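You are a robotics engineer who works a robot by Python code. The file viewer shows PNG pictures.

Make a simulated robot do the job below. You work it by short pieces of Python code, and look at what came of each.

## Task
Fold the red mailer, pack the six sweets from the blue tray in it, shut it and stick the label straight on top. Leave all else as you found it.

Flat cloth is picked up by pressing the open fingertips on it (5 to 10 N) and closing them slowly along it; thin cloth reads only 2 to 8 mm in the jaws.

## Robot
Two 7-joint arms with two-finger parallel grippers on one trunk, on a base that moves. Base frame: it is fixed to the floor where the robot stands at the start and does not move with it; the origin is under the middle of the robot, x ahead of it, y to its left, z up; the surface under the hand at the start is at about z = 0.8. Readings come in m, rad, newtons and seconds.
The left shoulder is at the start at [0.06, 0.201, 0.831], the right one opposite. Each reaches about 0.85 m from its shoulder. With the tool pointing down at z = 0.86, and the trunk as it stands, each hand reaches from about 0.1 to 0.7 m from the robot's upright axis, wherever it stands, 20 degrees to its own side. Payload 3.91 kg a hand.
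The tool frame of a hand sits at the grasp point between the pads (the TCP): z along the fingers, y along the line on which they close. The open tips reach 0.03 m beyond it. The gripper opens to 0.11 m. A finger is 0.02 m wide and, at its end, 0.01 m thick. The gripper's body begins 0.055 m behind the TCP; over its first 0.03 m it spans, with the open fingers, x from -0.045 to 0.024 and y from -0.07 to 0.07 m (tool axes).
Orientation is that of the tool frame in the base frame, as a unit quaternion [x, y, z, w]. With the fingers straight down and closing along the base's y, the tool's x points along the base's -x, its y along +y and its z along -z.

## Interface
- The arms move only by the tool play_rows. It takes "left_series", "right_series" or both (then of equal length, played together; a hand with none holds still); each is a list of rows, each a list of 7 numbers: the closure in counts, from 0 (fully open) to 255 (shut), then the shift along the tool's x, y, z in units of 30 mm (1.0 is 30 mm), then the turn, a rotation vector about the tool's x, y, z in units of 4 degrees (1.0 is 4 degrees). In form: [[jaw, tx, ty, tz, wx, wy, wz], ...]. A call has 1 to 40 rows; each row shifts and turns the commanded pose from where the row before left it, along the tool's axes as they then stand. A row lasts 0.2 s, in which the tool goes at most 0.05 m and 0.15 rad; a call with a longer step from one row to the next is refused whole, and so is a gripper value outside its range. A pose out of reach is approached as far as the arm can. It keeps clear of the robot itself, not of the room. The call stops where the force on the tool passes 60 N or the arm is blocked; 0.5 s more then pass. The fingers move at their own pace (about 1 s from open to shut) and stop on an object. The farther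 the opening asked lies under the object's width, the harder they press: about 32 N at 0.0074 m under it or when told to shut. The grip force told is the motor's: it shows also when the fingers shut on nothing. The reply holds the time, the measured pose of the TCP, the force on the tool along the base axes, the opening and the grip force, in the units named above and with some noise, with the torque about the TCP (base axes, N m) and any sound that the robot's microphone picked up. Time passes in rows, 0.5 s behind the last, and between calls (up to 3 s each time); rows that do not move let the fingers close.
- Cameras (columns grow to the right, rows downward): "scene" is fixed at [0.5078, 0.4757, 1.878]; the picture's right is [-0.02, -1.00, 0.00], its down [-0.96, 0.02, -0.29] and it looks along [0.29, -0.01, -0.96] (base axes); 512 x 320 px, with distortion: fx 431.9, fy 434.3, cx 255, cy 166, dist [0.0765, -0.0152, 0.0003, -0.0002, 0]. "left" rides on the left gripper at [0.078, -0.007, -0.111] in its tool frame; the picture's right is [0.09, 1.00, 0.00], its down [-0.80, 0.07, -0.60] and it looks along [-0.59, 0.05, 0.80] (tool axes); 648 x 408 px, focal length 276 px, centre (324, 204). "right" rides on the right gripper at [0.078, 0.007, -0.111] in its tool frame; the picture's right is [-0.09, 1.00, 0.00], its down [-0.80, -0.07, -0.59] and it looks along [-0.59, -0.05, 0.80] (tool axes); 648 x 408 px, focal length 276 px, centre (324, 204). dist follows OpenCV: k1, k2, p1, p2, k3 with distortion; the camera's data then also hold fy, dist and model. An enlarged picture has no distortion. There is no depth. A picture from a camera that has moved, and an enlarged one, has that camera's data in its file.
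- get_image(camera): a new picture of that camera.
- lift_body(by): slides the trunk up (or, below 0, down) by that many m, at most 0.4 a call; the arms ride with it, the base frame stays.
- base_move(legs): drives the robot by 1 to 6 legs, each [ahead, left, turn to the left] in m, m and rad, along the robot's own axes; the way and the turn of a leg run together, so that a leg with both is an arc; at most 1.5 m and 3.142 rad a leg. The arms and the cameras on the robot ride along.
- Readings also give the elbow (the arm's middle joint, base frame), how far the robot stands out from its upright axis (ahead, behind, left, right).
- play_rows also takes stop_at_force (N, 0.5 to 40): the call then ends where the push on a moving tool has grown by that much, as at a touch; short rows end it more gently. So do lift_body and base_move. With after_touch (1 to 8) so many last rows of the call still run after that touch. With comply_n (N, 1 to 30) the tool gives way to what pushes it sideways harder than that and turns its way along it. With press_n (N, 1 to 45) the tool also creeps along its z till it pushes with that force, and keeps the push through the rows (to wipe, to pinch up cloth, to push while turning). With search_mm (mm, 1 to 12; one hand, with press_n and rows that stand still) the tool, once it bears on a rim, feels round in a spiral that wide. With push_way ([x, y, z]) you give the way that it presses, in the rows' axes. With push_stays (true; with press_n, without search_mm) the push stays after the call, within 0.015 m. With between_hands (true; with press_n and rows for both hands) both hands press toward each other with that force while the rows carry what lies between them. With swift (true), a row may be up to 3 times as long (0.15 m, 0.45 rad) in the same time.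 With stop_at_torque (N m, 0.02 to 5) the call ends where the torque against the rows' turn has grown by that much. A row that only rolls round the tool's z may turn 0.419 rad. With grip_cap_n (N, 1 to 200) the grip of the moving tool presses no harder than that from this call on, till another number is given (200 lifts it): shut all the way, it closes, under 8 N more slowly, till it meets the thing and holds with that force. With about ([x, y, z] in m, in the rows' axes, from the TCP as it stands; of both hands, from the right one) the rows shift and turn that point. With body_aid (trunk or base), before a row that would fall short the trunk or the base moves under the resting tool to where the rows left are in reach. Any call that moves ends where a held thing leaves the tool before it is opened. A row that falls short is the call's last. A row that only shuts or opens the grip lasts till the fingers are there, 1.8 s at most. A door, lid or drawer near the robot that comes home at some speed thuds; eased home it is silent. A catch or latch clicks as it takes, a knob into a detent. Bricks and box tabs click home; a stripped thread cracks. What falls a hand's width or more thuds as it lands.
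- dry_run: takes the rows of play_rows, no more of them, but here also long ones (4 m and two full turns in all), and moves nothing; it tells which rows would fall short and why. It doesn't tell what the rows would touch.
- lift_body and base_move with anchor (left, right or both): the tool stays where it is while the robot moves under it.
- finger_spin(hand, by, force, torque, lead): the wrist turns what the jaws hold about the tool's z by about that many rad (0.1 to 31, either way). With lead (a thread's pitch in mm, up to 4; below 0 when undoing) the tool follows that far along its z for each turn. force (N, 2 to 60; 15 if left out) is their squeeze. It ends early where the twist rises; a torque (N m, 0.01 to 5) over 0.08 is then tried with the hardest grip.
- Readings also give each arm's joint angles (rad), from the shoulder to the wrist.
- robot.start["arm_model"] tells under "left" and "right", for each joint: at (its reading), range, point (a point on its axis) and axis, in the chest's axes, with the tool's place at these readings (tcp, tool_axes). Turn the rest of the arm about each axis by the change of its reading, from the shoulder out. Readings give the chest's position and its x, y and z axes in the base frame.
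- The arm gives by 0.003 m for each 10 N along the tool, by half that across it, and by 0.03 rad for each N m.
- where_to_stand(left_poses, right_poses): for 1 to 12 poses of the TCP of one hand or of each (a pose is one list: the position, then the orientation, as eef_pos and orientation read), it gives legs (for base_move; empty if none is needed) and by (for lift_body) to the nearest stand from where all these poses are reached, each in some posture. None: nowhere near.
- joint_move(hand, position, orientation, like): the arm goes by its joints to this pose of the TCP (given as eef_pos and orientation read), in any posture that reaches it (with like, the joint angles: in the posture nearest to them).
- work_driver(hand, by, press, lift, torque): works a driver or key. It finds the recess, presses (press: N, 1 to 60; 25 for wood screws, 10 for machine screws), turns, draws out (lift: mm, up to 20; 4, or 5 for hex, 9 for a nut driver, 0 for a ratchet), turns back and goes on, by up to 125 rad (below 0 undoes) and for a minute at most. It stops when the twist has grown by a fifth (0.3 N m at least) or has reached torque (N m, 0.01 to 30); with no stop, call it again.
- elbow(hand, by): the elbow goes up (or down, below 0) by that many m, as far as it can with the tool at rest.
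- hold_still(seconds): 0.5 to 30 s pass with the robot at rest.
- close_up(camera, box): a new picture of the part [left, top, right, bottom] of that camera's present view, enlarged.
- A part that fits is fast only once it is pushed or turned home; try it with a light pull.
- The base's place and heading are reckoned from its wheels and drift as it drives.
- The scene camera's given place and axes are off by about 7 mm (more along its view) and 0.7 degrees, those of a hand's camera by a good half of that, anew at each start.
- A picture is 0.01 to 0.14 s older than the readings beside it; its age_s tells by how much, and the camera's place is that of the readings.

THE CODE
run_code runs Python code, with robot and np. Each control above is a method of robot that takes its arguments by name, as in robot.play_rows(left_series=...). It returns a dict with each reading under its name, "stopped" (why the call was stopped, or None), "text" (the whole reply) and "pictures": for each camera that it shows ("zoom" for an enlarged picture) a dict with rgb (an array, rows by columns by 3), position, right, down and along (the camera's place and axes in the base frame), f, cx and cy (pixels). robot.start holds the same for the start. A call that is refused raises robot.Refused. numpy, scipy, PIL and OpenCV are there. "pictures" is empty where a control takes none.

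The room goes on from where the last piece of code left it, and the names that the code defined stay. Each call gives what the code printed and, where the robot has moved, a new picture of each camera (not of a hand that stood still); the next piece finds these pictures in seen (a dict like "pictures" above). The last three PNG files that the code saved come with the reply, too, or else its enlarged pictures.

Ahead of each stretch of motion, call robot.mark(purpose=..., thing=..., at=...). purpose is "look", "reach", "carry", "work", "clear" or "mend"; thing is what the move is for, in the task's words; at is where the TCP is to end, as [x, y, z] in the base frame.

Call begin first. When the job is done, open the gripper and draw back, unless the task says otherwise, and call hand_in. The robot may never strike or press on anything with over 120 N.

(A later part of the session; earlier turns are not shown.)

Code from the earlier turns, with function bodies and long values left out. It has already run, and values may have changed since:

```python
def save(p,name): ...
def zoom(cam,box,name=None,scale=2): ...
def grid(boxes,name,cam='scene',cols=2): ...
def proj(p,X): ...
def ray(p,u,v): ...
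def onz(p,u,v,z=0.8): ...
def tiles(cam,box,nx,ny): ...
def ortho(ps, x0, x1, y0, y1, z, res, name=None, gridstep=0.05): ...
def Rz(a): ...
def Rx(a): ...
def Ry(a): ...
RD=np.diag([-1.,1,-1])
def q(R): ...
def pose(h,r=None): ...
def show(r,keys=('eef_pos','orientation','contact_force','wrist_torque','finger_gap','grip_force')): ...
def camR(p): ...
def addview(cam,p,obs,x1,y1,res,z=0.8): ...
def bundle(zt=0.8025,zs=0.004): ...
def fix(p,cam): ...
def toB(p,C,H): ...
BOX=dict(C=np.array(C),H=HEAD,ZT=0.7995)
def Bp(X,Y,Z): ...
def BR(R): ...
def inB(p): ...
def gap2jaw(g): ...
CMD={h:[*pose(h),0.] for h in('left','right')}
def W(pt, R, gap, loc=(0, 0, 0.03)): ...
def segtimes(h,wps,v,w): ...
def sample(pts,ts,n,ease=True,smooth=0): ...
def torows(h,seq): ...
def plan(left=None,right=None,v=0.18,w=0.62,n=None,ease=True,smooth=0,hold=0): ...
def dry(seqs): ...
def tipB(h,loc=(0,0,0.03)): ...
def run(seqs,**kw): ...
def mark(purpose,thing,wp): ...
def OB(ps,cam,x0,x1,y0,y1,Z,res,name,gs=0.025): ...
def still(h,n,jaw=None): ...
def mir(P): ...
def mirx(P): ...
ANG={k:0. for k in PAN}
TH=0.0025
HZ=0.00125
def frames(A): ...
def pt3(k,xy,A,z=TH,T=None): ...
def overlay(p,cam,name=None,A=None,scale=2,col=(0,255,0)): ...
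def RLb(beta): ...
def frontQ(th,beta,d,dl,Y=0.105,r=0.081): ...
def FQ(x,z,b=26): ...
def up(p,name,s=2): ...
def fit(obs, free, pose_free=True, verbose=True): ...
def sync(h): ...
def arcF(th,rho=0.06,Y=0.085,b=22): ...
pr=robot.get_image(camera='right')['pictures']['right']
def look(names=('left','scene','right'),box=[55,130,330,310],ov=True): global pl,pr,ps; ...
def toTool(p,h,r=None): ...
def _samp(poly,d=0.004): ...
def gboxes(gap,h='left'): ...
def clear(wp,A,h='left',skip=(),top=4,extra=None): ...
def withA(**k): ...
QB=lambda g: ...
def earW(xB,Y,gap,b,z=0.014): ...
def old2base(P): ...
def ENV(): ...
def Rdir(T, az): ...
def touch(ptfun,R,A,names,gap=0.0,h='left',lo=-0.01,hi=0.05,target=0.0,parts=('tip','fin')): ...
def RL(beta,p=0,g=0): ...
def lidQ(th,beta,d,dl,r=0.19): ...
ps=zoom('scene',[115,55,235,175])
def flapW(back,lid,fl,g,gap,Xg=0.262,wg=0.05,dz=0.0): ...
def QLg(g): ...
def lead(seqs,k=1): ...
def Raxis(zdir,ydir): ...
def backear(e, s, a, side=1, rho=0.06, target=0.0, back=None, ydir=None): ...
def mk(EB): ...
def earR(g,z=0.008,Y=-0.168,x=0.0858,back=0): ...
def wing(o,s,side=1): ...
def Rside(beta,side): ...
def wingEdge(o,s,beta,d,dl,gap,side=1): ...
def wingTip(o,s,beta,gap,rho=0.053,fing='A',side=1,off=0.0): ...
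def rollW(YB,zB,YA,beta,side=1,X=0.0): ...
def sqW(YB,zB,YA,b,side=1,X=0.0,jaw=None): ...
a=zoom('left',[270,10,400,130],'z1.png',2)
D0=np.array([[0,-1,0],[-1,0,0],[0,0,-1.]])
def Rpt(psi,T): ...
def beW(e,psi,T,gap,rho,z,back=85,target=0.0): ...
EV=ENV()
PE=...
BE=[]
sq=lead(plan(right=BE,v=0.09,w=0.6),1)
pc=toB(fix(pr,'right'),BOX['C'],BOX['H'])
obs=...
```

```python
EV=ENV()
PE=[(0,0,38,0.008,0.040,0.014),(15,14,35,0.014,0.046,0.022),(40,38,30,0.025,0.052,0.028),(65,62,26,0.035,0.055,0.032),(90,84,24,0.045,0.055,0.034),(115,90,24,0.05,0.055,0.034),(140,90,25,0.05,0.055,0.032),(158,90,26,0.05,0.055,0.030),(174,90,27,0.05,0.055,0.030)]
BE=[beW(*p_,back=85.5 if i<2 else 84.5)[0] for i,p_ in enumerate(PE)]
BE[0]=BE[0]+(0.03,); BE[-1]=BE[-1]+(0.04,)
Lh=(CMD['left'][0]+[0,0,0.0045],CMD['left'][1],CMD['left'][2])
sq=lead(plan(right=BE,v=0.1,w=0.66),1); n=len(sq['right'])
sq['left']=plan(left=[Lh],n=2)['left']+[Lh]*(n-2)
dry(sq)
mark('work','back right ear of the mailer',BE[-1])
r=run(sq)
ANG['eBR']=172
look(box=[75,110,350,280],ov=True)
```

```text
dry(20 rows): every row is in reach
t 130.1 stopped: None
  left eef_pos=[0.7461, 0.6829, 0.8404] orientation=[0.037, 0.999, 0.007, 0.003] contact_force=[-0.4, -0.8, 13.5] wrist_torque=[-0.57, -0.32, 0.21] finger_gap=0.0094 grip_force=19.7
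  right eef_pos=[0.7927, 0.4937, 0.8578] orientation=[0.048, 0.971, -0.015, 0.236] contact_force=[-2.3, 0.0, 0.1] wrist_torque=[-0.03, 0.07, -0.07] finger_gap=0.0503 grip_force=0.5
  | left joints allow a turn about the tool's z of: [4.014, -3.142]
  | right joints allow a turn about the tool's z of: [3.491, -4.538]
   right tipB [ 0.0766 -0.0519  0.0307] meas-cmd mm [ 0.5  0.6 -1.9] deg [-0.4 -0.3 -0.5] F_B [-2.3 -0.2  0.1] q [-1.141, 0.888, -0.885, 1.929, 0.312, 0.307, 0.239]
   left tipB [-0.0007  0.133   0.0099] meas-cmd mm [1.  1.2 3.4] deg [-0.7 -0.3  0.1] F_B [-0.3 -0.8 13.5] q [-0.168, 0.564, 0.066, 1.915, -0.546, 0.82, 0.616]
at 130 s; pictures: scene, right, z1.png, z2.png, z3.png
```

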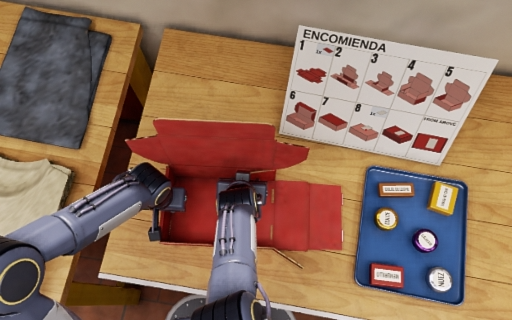

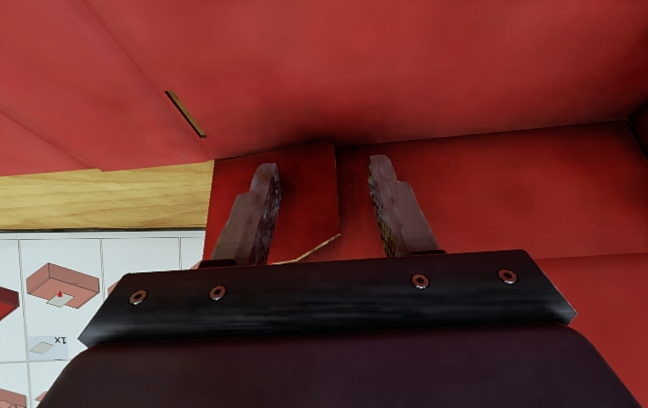

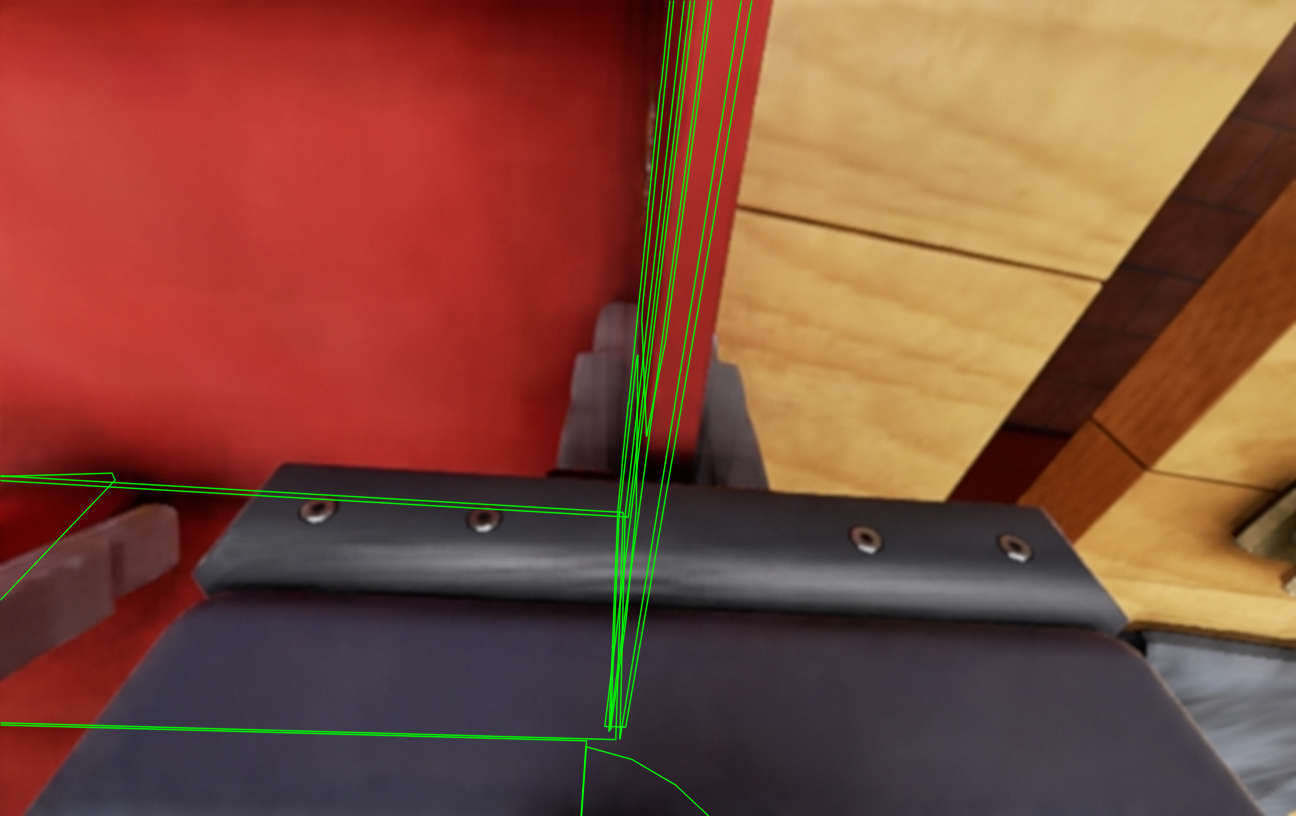

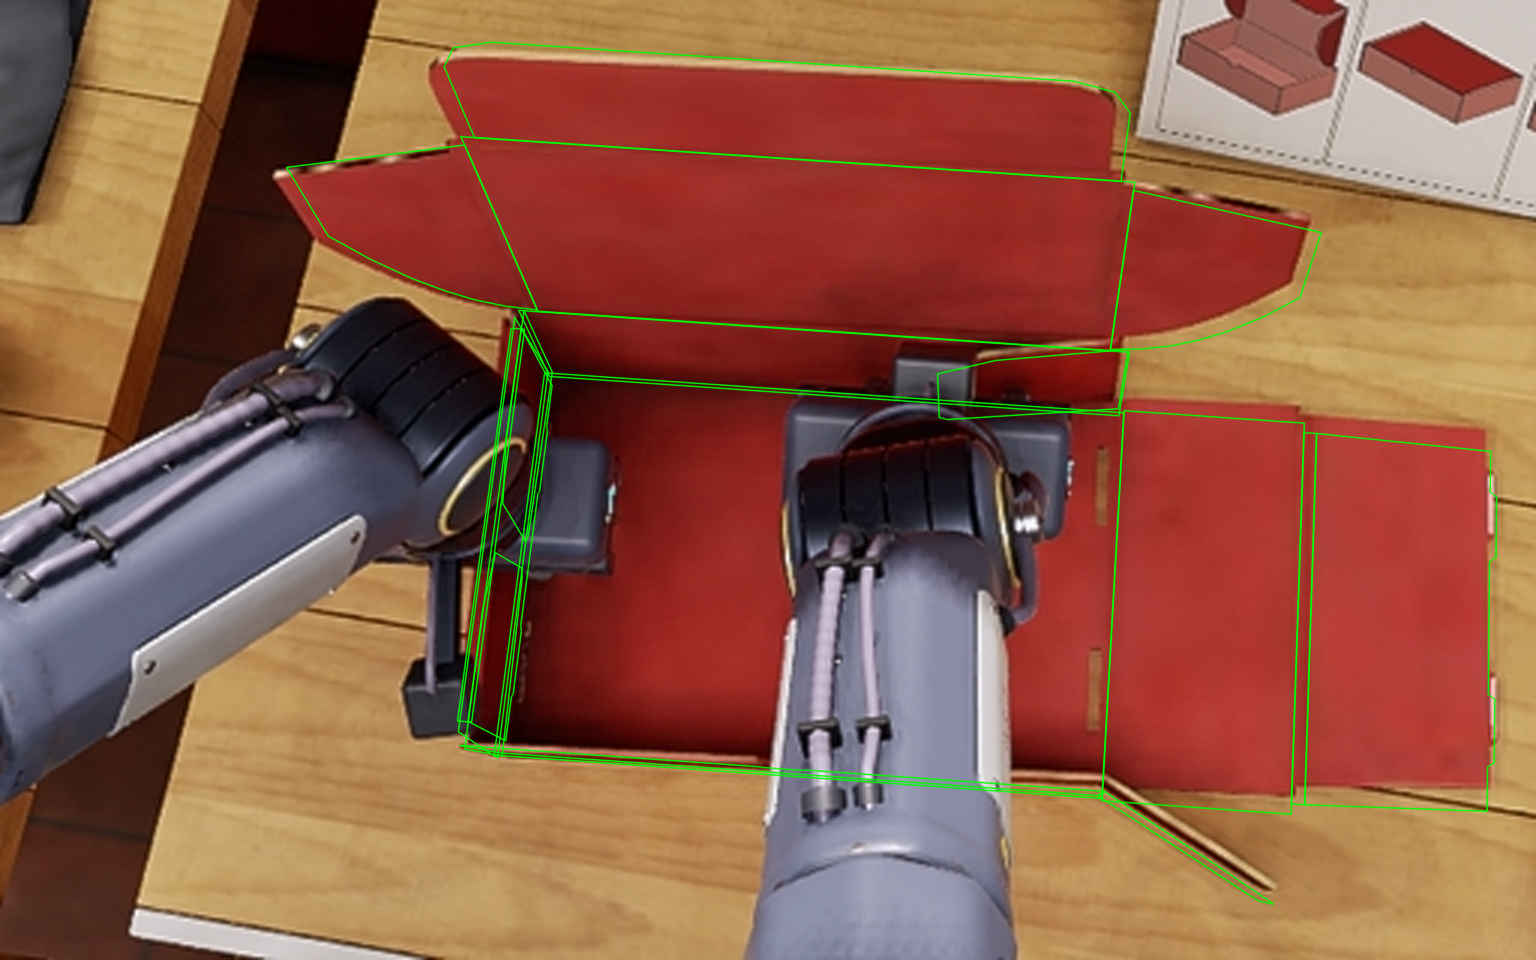

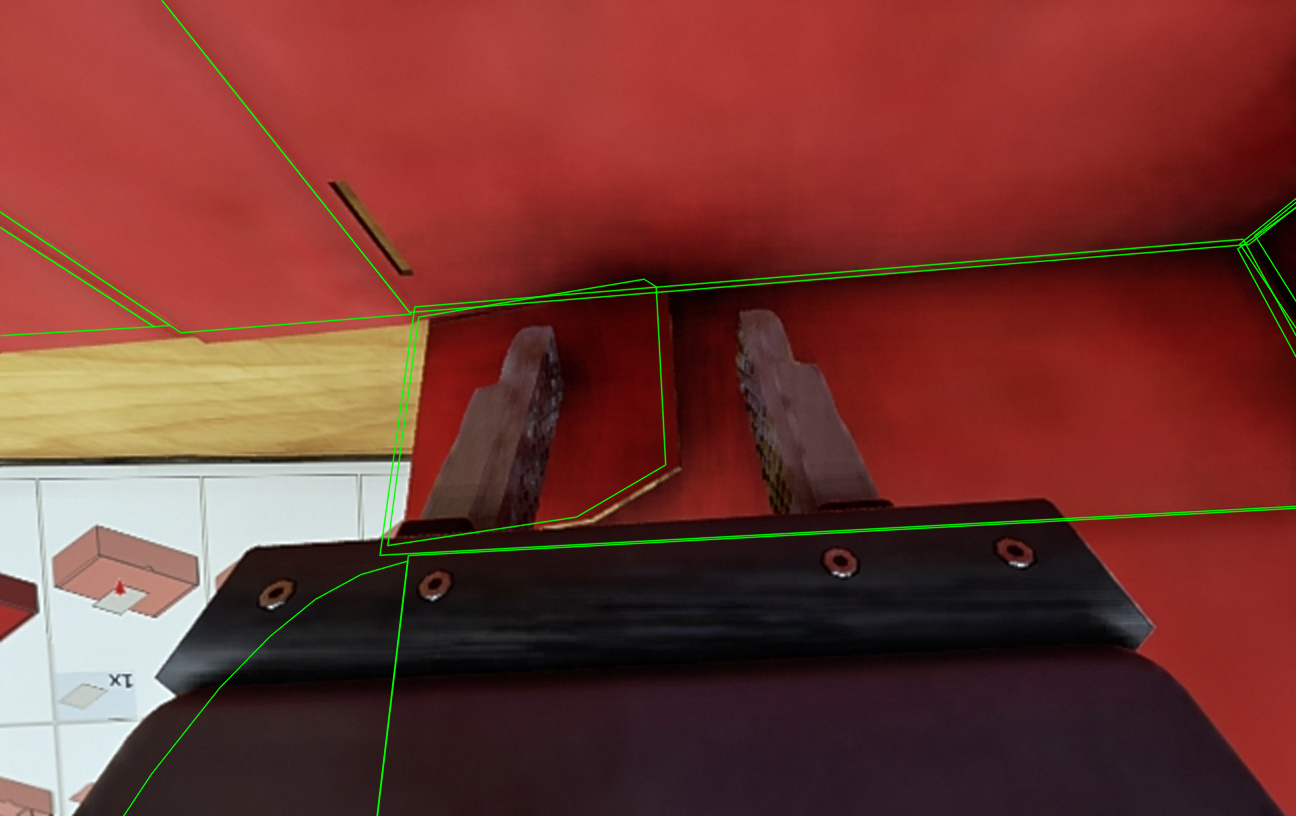

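```python
def sceneobs(d):
    M={'sBR0':('floor',(0.065,-0.1275),TH),'sBR1':('floor',(0.028,-0.1275),TH),'sFR0':('floor',(-0.028,-0.1275),TH),'sFR1':('floor',(-0.065,-0.1275),TH),
       'iRb':('iR',(0.0812,-0.3016),TH),'iRf':('iR',(-0.0812,-0.3016),TH),'oRf':('oR',(-0.0885,-0.2162),TH),'oRb':('oR',(0.0885,-0.2162),TH),
       'sFL0':('floor',(-0.028,0.1255),TH),'sFL1':('floor',(-0.065,0.1255),TH),'fwR':('front',(-0.1683,-0.1313),HZ),'fwL':('front',(-0.1683,0.1313),HZ),
       'eFR':('eFR',(-0.1505,-0.2132),HZ),'eBR':('eBR',(0.1505,-0.2132),HZ),'fL':('fL',(0.307,0.195),TH),'fR':('fR',(0.307,-0.195),TH),'lidR':('lid',(0.339,-0.123),TH),'lidL':('lid',(0.339,0.123),TH),'bwR':('back',(0.169,-0.1313),TH),'bwL':('back',(0.169,0.1313),TH)}
    return [(ps,'scene',M[k][0],M[k][1],uv,3,M[k][2]) for k,uv in d.items()]
obs=sceneobs(dict(sBR0=(1104,447),sBR1=(1100,524),sFR0=(1095,649),sFR1=(1092,728),iRb=(1485,430),iRf=(1486,786),oRf=(1291,795),oRb=(1300,406),sFL0=(529,622),sFL1=(521,704),fwR=(1102,778),fwL=(462,746),eFR=(1273,888),fL=(276,176),fR=(1310,219),lidR=(1122,172),lidL=(449,142)))
obs+=[(pr,'right','floor',(0.028,-0.1275),(336,182),2),(pr,'right','floor',(0.065,-0.1275),(407,274),2),(pr,'right','oR',(0.0885,-0.2162),(206,344),2),(pr,'right','eBR',(0.1505,-0.2132),(680,468),2,0),(pr,'right','eBR',(0.0935,-0.2132),(668,292),2,0)]
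fit(obs,['front','back','eFR','lid','fL','fR','eBR'])
print(tipB('left'),tipB('right'))
p,R=pose('right'); print(clear((p,R,gap2jaw(0.0503)),ANG,'right'))
```

```text
shift mm [3.2 1. ] dH 1.26 {'front': np.float64(85.2), 'back': np.float64(86.5), 'eFR': np.float64(-29.7), 'lid': np.float64(-0.3), 'fL': np.float64(2.3), 'fR': np.float64(0.5), 'eBR': np.float64(173.7)} res mm [-0.8 -0.5 -0.3  0.6 -0.  -0.3 -0.1  1.7 -0.7 -0.   0.8  1.   0.7  0.3
 -1.3 -0.1 -0.5 -0.5 -0.9 -0.1  1.9 -0.2 -0.2 -0.   0.6  0.4 -0.2 -0.
  0.7  0.   1.1  0.3  0.3 -0.3  0.7 -0.1  1.3  1.2  0.6 -0.1 -0.8 -0.
 -0.5  0.5]
{'C': array([0.73812859, 0.5518698 ]), 'H': np.float64(-3.977450207367392), 'ZT': 0.8005}
[-0.001   0.1317  0.0099] [ 0.0722 -0.0548  0.0307]
[(3.6, 'tipm', 'eBR'), (7.0, 'tipp', 'back'), (9.0, 'tipm', 'back'), (12.4, 'finm', 'eBR')]
at 130 s; pictures: none, as the robot has not moved
```

```python
def feW(e,rho,z,front=84.5,target=0.0,R=RD):
    A=withA(eFR=e,front=front,eBR=88); Rw,tw=frames(A)['front']; t=np.radians(e)
    dirv=np.array([0,-np.cos(t),np.sin(t)]); nout=np.array([0,-np.sin(t),-np.cos(t)])
    base=np.array([-0.0875-z,-0.131,HZ])+rho*dirv
    def pf(q_):
        P=Rw@(base+q_*nout)+tw; P[2]=z; return P
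    P=touch(pf,R,A,['eFR'],gap=0,h='right',hi=0.035,target=target)
    return W(P,R,0.0),A
EV=ENV()
c=CMD['right']; ex=BR(np.eye(3))[:,0]
N1=[(c[0]+ex*0.004,c[1],c[2],0.03)]
sq0=plan(right=N1,n=1)
mark('work','back right ear of the mailer',N1[-1]); 
FE=[]
for p_ in [(-29,0.056,0.032,85,9),(-10,0.055,0.03),(20,0.055,0.03),(50,0.055,0.03),(80,0.055,0.03),(110,0.055,0.03),(135,0.055,0.03),(157,0.055,0.03),(174,0.055,0.03)]:
    w_,A=feW(*p_); FE.append(w_)
    print(p_[0],np.round(inB(w_[0]+w_[1][:,2]*0.03),4),clear(w_,A,'right',extra=EV,top=5))
FE[-2]=(FE[-2][0]-ex*0.004,)+FE[-2][1:]; FE[-1]=(FE[-1][0]-ex*0.008,)+FE[-1][1:]+(0.05,)
tr=[N1[0],W((0.048,-0.056,0.082),Rpt(90,24),0.05),W((0.01,-0.075,0.108),Rpt(90,17),0.03),W((-0.08,-0.135,0.112),Rpt(90,5),0.0),W((-0.135,-0.164,0.098),RD,0.0),FE[0]]
sq=plan(right=tr,v=0.17,w=0.6,smooth=1)
for s_ in sq['right']: print(np.round(inB(s_[0]+s_[1][:,2]*0.03),3),clear(s_,withA(eBR=88),'right',extra=EV,top=2))
dry(sq)
```

```text
-29 [-0.1445 -0.1648  0.032 ] [(9.0, 'finm', 'eFR'), (15.5, 'tipm', 'eFR'), (16.5, 'finp', 'eFR'), (20.3, 'tipp', 'eFR'), (32.0, 'tipm', 'table')]
-10 [-0.1187 -0.1818  0.03  ] [(0.0, 'finm', 'eFR'), (2.3, 'finp', 'eFR'), (5.3, 'tipm', 'eFR'), (7.1, 'tipp', 'eFR'), (30.0, 'tipm', 'table')]
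20 [-0.0918 -0.19    0.03  ] [(0.1, 'finp', 'eFR'), (5.5, 'finm', 'eFR'), (6.6, 'tipp', 'eFR'), (10.0, 'tipm', 'eFR'), (27.5, 'tipm', 'oR')]
50 [-0.0637 -0.1846  0.03  ] [(0.1, 'finp', 'eFR'), (8.2, 'tipp', 'eFR'), (12.6, 'finm', 'eFR'), (15.8, 'tipm', 'eFR'), (27.5, 'tipm', 'oR')]
80 [-0.0399 -0.16    0.03  ] [(0.0, 'finp', 'eFR'), (6.9, 'tipp', 'eFR'), (15.8, 'finm', 'eFR'), (16.7, 'tipm', 'eFR'), (27.5, 'tipm', 'oR')]
110 [-0.0323 -0.1304  0.03  ] [(0.1, 'finp', 'eFR'), (5.6, 'tipp', 'eFR'), (14.8, 'finm', 'eFR'), (15.0, 'tipm', 'eFR'), (27.5, 'tipm', 'floor')]
135 [-0.0383 -0.1055  0.03  ] [(0.0, 'finp', 'eFR'), (4.2, 'tipp', 'eFR'), (10.9, 'finm', 'eFR'), (11.2, 'tipm', 'eFR'), (27.5, 'tipm', 'floor')]
157 [-0.054  -0.0868  0.03  ] [(0.1, 'finp', 'eFR'), (2.9, 'tipp', 'eFR'), (6.3, 'finm', 'eFR'), (6.6, 'tipm', 'eFR'), (25.5, 'finm', 'front')]
174 [-0.0724 -0.0776  0.03  ] [(-0.0, 'finp', 'eFR'), (1.3, 'tipp', 'eFR'), (1.6, 'finm', 'eFR'), (2.2, 'tipm', 'eFR'), (7.3, 'finm', 'front')]
[ 0.071 -0.055  0.038] [(9.0, 'tipp', 'back'), (10.3, 'tipm', 'back')]
[ 0.062 -0.056  0.057] [(19.8, 'tipp', 'back'), (20.5, 'tipm', 'back')]
[ 0.044 -0.06   0.081] [(36.8, 'finm', 'eBR'), (37.1, 'tipm', 'eBR')]
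[ 0.02  -0.071  0.098] [(40.1, 'tipm', 'eBR'), (51.7, 'finm', 'eBR')]
[-0.007 -0.087  0.107] [(45.8, 'tipm', 'eBR'), (63.0, 'finm', 'eBR')]
[-0.035 -0.105  0.11 ] [(55.4, 'tipm', 'eBR'), (55.4, 'tipm', 'front')]
[-0.064 -0.124  0.11 ] [(33.5, 'tipm', 'front'), (33.5, 'tipp', 'front')]
[-0.093 -0.141  0.108] [(24.3, 'tipp', 'front'), (26.1, 'tipm', 'front')]
[-0.119 -0.155  0.098] [(20.2, 'tipp', 'eFR'), (20.3, 'tipm', 'eFR')]
[-0.135 -0.163  0.078] [(6.9, 'tipm', 'eFR'), (11.3, 'tipp', 'eFR')]
[-0.142 -0.165  0.052] [(6.3, 'finm', 'eFR'), (10.9, 'tipm', 'eFR')]
[-0.145 -0.165  0.032] [(8.4, 'finm', 'eFR'), (14.9, 'tipm', 'eFR')]
dry(12 rows): every row is in reach
at 130 s; pictures: scene
```

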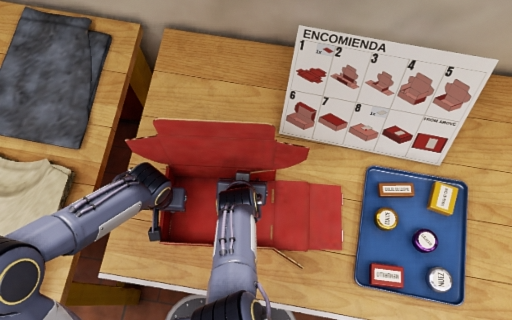

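```python
mark('work','back right ear of the mailer',N1[-1])
r=run(plan(right=N1,n=1))
F0=(FE[0][0]-ex*0.007,)+FE[0][1:]
tr=[W((0.048,-0.056,0.082),Rpt(90,24),0.05),W((0.01,-0.075,0.108),Rpt(90,17),0.03),W((-0.08,-0.135,0.114),Rpt(90,5),0.0),W((-0.146,-0.162,0.102),RD,0.0),F0]
sq=plan(right=tr,v=0.18,w=0.6,smooth=1)
mark('reach','front right ear of the mailer',F0)
r=run(sq)
sq=plan(right=FE[1:],v=0.11); dry(sq)
mark('work','front right ear of the mailer',FE[-1])
r=run(sq)
ANG.update(eBR=88,eFR=172)
look(box=[75,110,350,280],ov=True)
```

```text
t 130.7 stopped: None
  left eef_pos=[0.7465, 0.6831, 0.8404] orientation=[0.034, 0.999, 0.006, 0.003] contact_force=[2.0, -1.1, 14.4] wrist_torque=[-0.5, 0.05, 0.37] finger_gap=0.0094 grip_force=20.2
  right eef_pos=[0.7959, 0.4932, 0.8571] orientation=[0.048, 0.971, -0.014, 0.235] contact_force=[-4.2, -0.2, 0.9] wrist_torque=[0.01, 0.08, -0.11] finger_gap=0.0503 grip_force=0.1
  | right joints allow a turn about the tool's z of: [3.491, -4.538]
   right tipB [ 0.0754 -0.0551  0.0299] meas-cmd mm [-0.3  0.3 -2.6] deg [-0.3 -0.2 -0.5] F_B [-4.2 -0.5  0.9] q [-1.129, 0.894, -0.88, 1.916, 0.312, 0.311, 0.237]
t 134.0 stopped: None
  left eef_pos=[0.7465, 0.6831, 0.8404] orientation=[0.035, 0.999, 0.006, 0.002] contact_force=[1.4, 1.0, 14.3] wrist_torque=[-0.53, 0.04, 0.31] finger_gap=0.0094 grip_force=19.7
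  right eef_pos=[0.575, 0.3998, 0.8564] orientation=[0.036, 0.999, -0.003, 0.005] contact_force=[-0.3, -0.3, -0.5] wrist_torque=[-0.05, -0.02, 0.01] finger_gap=0.0 grip_force=25.1
  | right joints allow a turn about the tool's z of: [3.84, -3.665]
   right tipB [-0.1519 -0.1632  0.0259] meas-cmd mm [-0.5  1.9 -6.1] deg [-0.4 -0.6 -0.2] F_B [-0.3 -0.3 -0.5] q [-1.377, 0.452, -1.182, 2.423, 0.117, 0.609, 0.134]
dry(14 rows): every row is in reach
t 137.2 stopped: None
  left eef_pos=[0.7448, 0.6827, 0.8408] orientation=[0.045, 0.999, 0.007, 0.004] contact_force=[-2.2, 1.1, 14.9] wrist_torque=[-0.64, 0.1, -0.37] finger_gap=0.0094 grip_force=20.6
  right eef_pos=[0.6551, 0.4814, 0.8562] orientation=[0.037, 0.999, -0.002, 0.008] contact_force=[3.9, -2.0, 1.8] wrist_torque=[-0.03, -0.01, -0.04] finger_gap=0.0 grip_force=25.0
  | right joints allow a turn about the tool's z of: [3.491, -4.538]
   right tipB [-0.0775 -0.0762  0.0257] meas-cmd mm [ 2.5  1.4 -4.3] deg [-0.3 -0.9 -0.3] F_B [ 4.  -1.7  1.8] q [-1.229, 0.714, -0.909, 2.1, 0.325, 0.723, 0.171]
at 137 s; pictures: scene, right, z1.png, z2.png, z3.png
```

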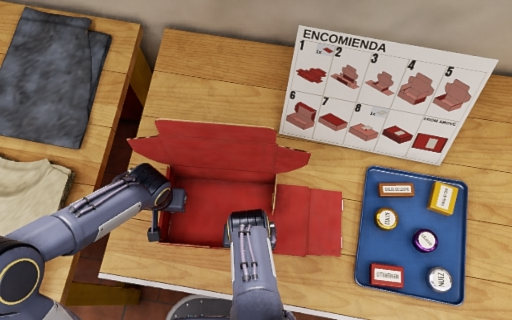

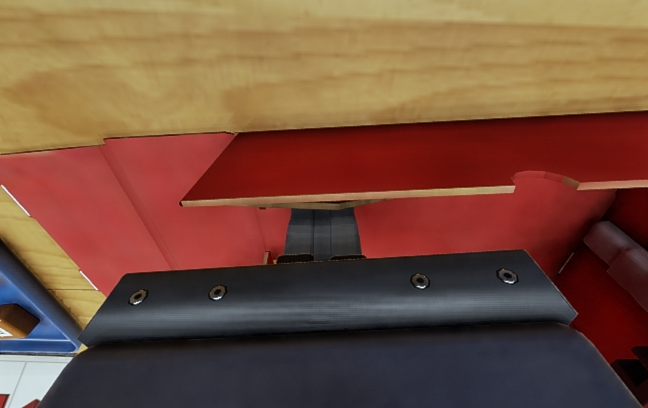

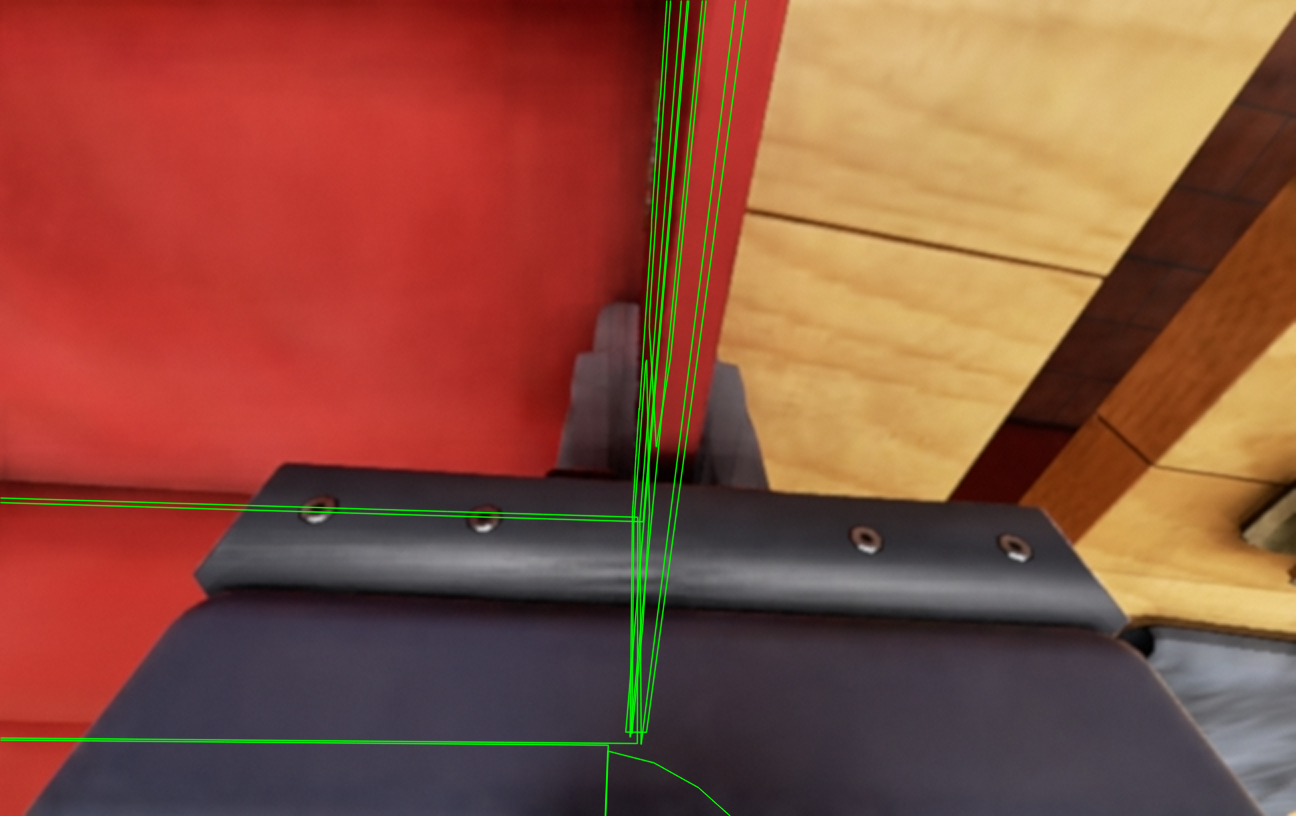

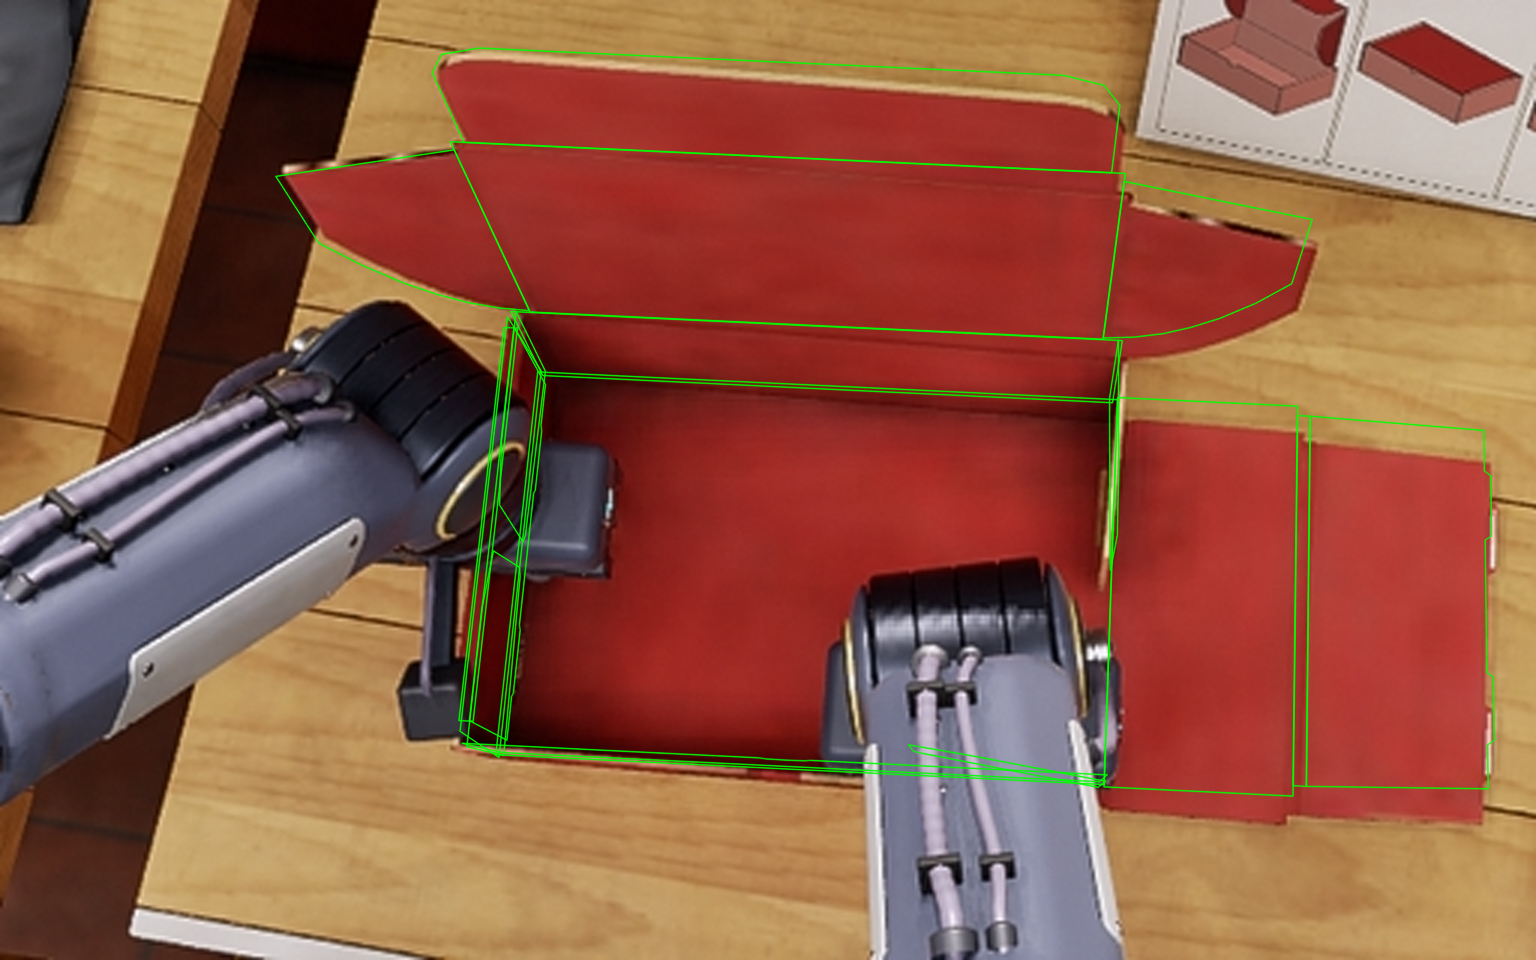

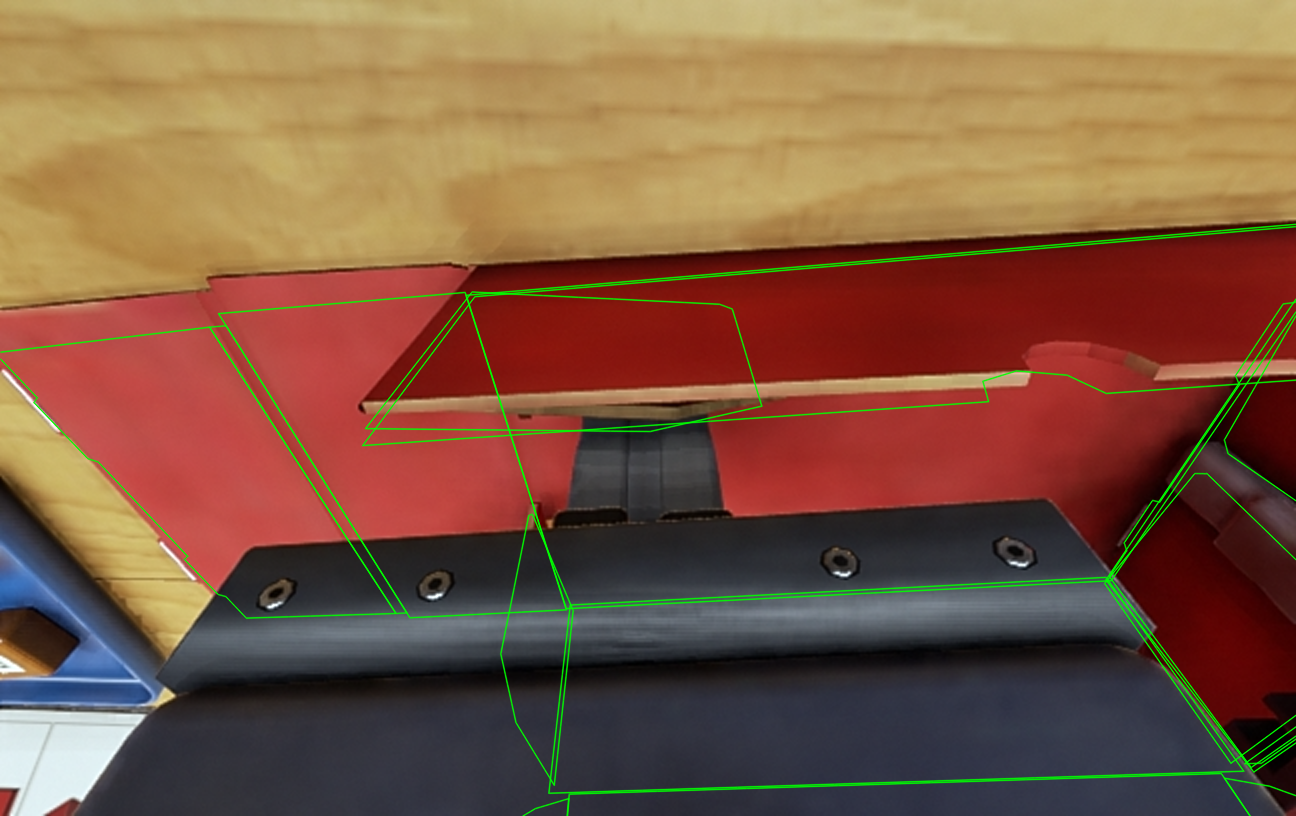

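```python
obs=sceneobs(dict(iRb=(1490,464),iRf=(1482,822),oRf=(1286,824),oRb=(1304,434),fwL=(458,747),eBR=(1101,588),fL=(284,168),fR=(1316,244),lidR=(1132,193),lidL=(457,142),bwR=(1126,361)))
obs+=[(pr,'right','oR',(-0.0885,-0.2162),(206,277),2),(pr,'right','front',(-0.1683,-0.1313),(361,407),2,HZ),(pr,'right','front',(-0.1683,-0.0105),(1028,379),2,HZ),(pr,'right','front',(-0.1683,0.0105),(1157,372),2,HZ),(pr,'right','eFR',(-0.1625,-0.188),(680,413),2,HZ)]
fit(obs,['front','back','eFR','lid','fL','fR','eBR'])
print(tipB('left'),tipB('right'))
p,R=pose('right'); print(clear((p,R,255),ANG,'right'))
```

```text
shift mm [-5.5  1.3] dH -1.91 {'front': np.float64(86.1), 'back': np.float64(91.0), 'eFR': np.float64(171.5), 'lid': np.float64(-7.7), 'fL': np.float64(0.4), 'fR': np.float64(-1.3), 'eBR': np.float64(91.9)} res mm [-1.2 -0.4 -1.1  0.8 -1.3  0.3 -1.3 -0.5 -2.5 -0.8  0.8 -7.  -0.2 -0.
  0.7  0.  -0.3  0.3  0.2 -0.3 -0.5  6.9  0.4 -0.4  0.2 -0.5 -1.4 -1.
 -2.9 -0.7 -3.1 -0.4]
{'C': array([0.73266544, 0.55315134]), 'H': np.float64(-5.882670909894931), 'ZT': 0.8005}
[-0.001   0.1305  0.0103] [-0.0693 -0.0794  0.0257]
[(-1.9, 'finp', 'eFR'), (0.3, 'tipp', 'eFR'), (0.9, 'finm', 'eFR'), (2.4, 'tipm', 'eFR')]
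at 137 s; pictures: none, as the robot has not moved
```

```python
ANG.update(back=86.5,lid=-0.3,fL=2,fR=0.4,eBR=91,eFR=90)
EV=ENV()
L0=(pose('left')[0]-[0,0,0.001],CMD['left'][1],gap2jaw(0.0))
L0=(np.r_[CMD['left'][0][:2],pose('left')[0][2]-0.001],CMD['left'][1],255.0)
def tiltL(al,L=L0):
    piv=Bp(0,0.1348,0); Rw=Rz(BOX['H'])@Rx(-al)@Rz(-BOX['H'])
    return (piv+Rw@(L[0]-piv),Rw@L[1],L[2])
pre=wingEdge(16,2,30,-0.012,0.012,0.075,side=-1)
tr=[W((-0.066,-0.083,0.075),RD,0.0),W((-0.052,-0.105,0.11),Rside(4,-1),0.0),W((-0.028,-0.18,0.118),Rside(15,-1),0.03),W((-0.005,-0.262,0.105),Rside(26,-1),0.07),pre]
sq=plan(right=tr,v=0.18,w=0.6,smooth=1); n=len(sq['right'])
for s_ in sq['right']: print(np.round(inB(s_[0]+s_[1][:,2]*0.03),3),round(s_[2]),clear(s_,withA(oR=17),'right',extra=EV,top=2))
k=n-5
sq['left']=plan(left=[L0],n=2)['left']+[L0]*(k-2)+[tiltL(a_) for a_ in (1,3,5,7,8)]
dry(sq)
mark('reach','right side wall of the mailer',pre)
r=run(sq)
look(box=[75,110,400,280],ov=False)
```

```text
[-0.069 -0.082  0.05 ] 255 [(9.9, 'finp', 'front'), (10.3, 'finm', 'front')]
[-0.064 -0.088  0.076] 255 [(18.4, 'tipm', 'front'), (18.4, 'tipp', 'front')]
[-0.055 -0.102  0.098] 255 [(24.6, 'tipm', 'eFR'), (31.6, 'tipm', 'front')]
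[-0.046 -0.126  0.11 ] 237 [(28.2, 'tipm', 'eFR'), (30.9, 'tipp', 'eFR')]
[-0.037 -0.153  0.115] 210 [(37.3, 'tipp', 'eFR'), (44.4, 'tipm', 'eFR')]
[-0.028 -0.182  0.116] 184 [(48.7, 'tipp', 'eFR'), (65.1, 'tipp', 'eBR')]
[-0.02  -0.21   0.113] 151 [(64.2, 'tipm', 'iR'), (64.5, 'tipp', 'eFR')]
[-0.012 -0.237  0.107] 119 [(44.6, 'tipm', 'iR'), (58.6, 'finm', 'iR')]
[-0.005 -0.254  0.098] 89 [(25.3, 'tipm', 'iR'), (45.1, 'finm', 'iR')]
[-0.    -0.258  0.084] 81 [(9.9, 'tipm', 'iR'), (31.9, 'finm', 'iR')]
dry(10 rows): every row is in reach
t 139.7 stopped: None
  left eef_pos=[0.7477, 0.6887, 0.8406] orientation=[0.041, 0.998, -0.052, 0.001] contact_force=[1.8, 0.7, 8.0] wrist_torque=[0.14, -0.06, -0.15] finger_gap=0.0091 grip_force=31.6
  right eef_pos=[0.7044, 0.282, 0.9094] orientation=[0.051, 0.966, 0.254, 0.021] contact_force=[-0.3, 0.1, 0.2] wrist_torque=[0.0, 0.01, 0.0] finger_gap=0.0752 grip_force=0.0
  | left joints allow a turn about the tool's z of: [4.014, -3.84]
  | right joints allow a turn about the tool's z of: [4.189, -2.443]
   right tipB [ 2.000e-04 -2.578e-01  8.280e-02] meas-cmd mm [-0.3  0.2 -1.4] deg [-0.6 -0.8 -0.4] F_B [-0.3  0.1  0.2] q [-0.417, 0.417, -0.932, 1.862, 0.553, 1.133, -0.707]
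   left tipB [0.0013 0.1333 0.0103] meas-cmd mm [2.1 1.5 0.4] deg [ 0.5 -0.6 -0.3] F_B [1.7 0.9 8. ] q [-0.044, 0.531, 0.124, 1.932, -0.452, 0.766, 0.468]
at 140 s; pictures: scene, right, left, z1.png, z2.png, z3.png
```

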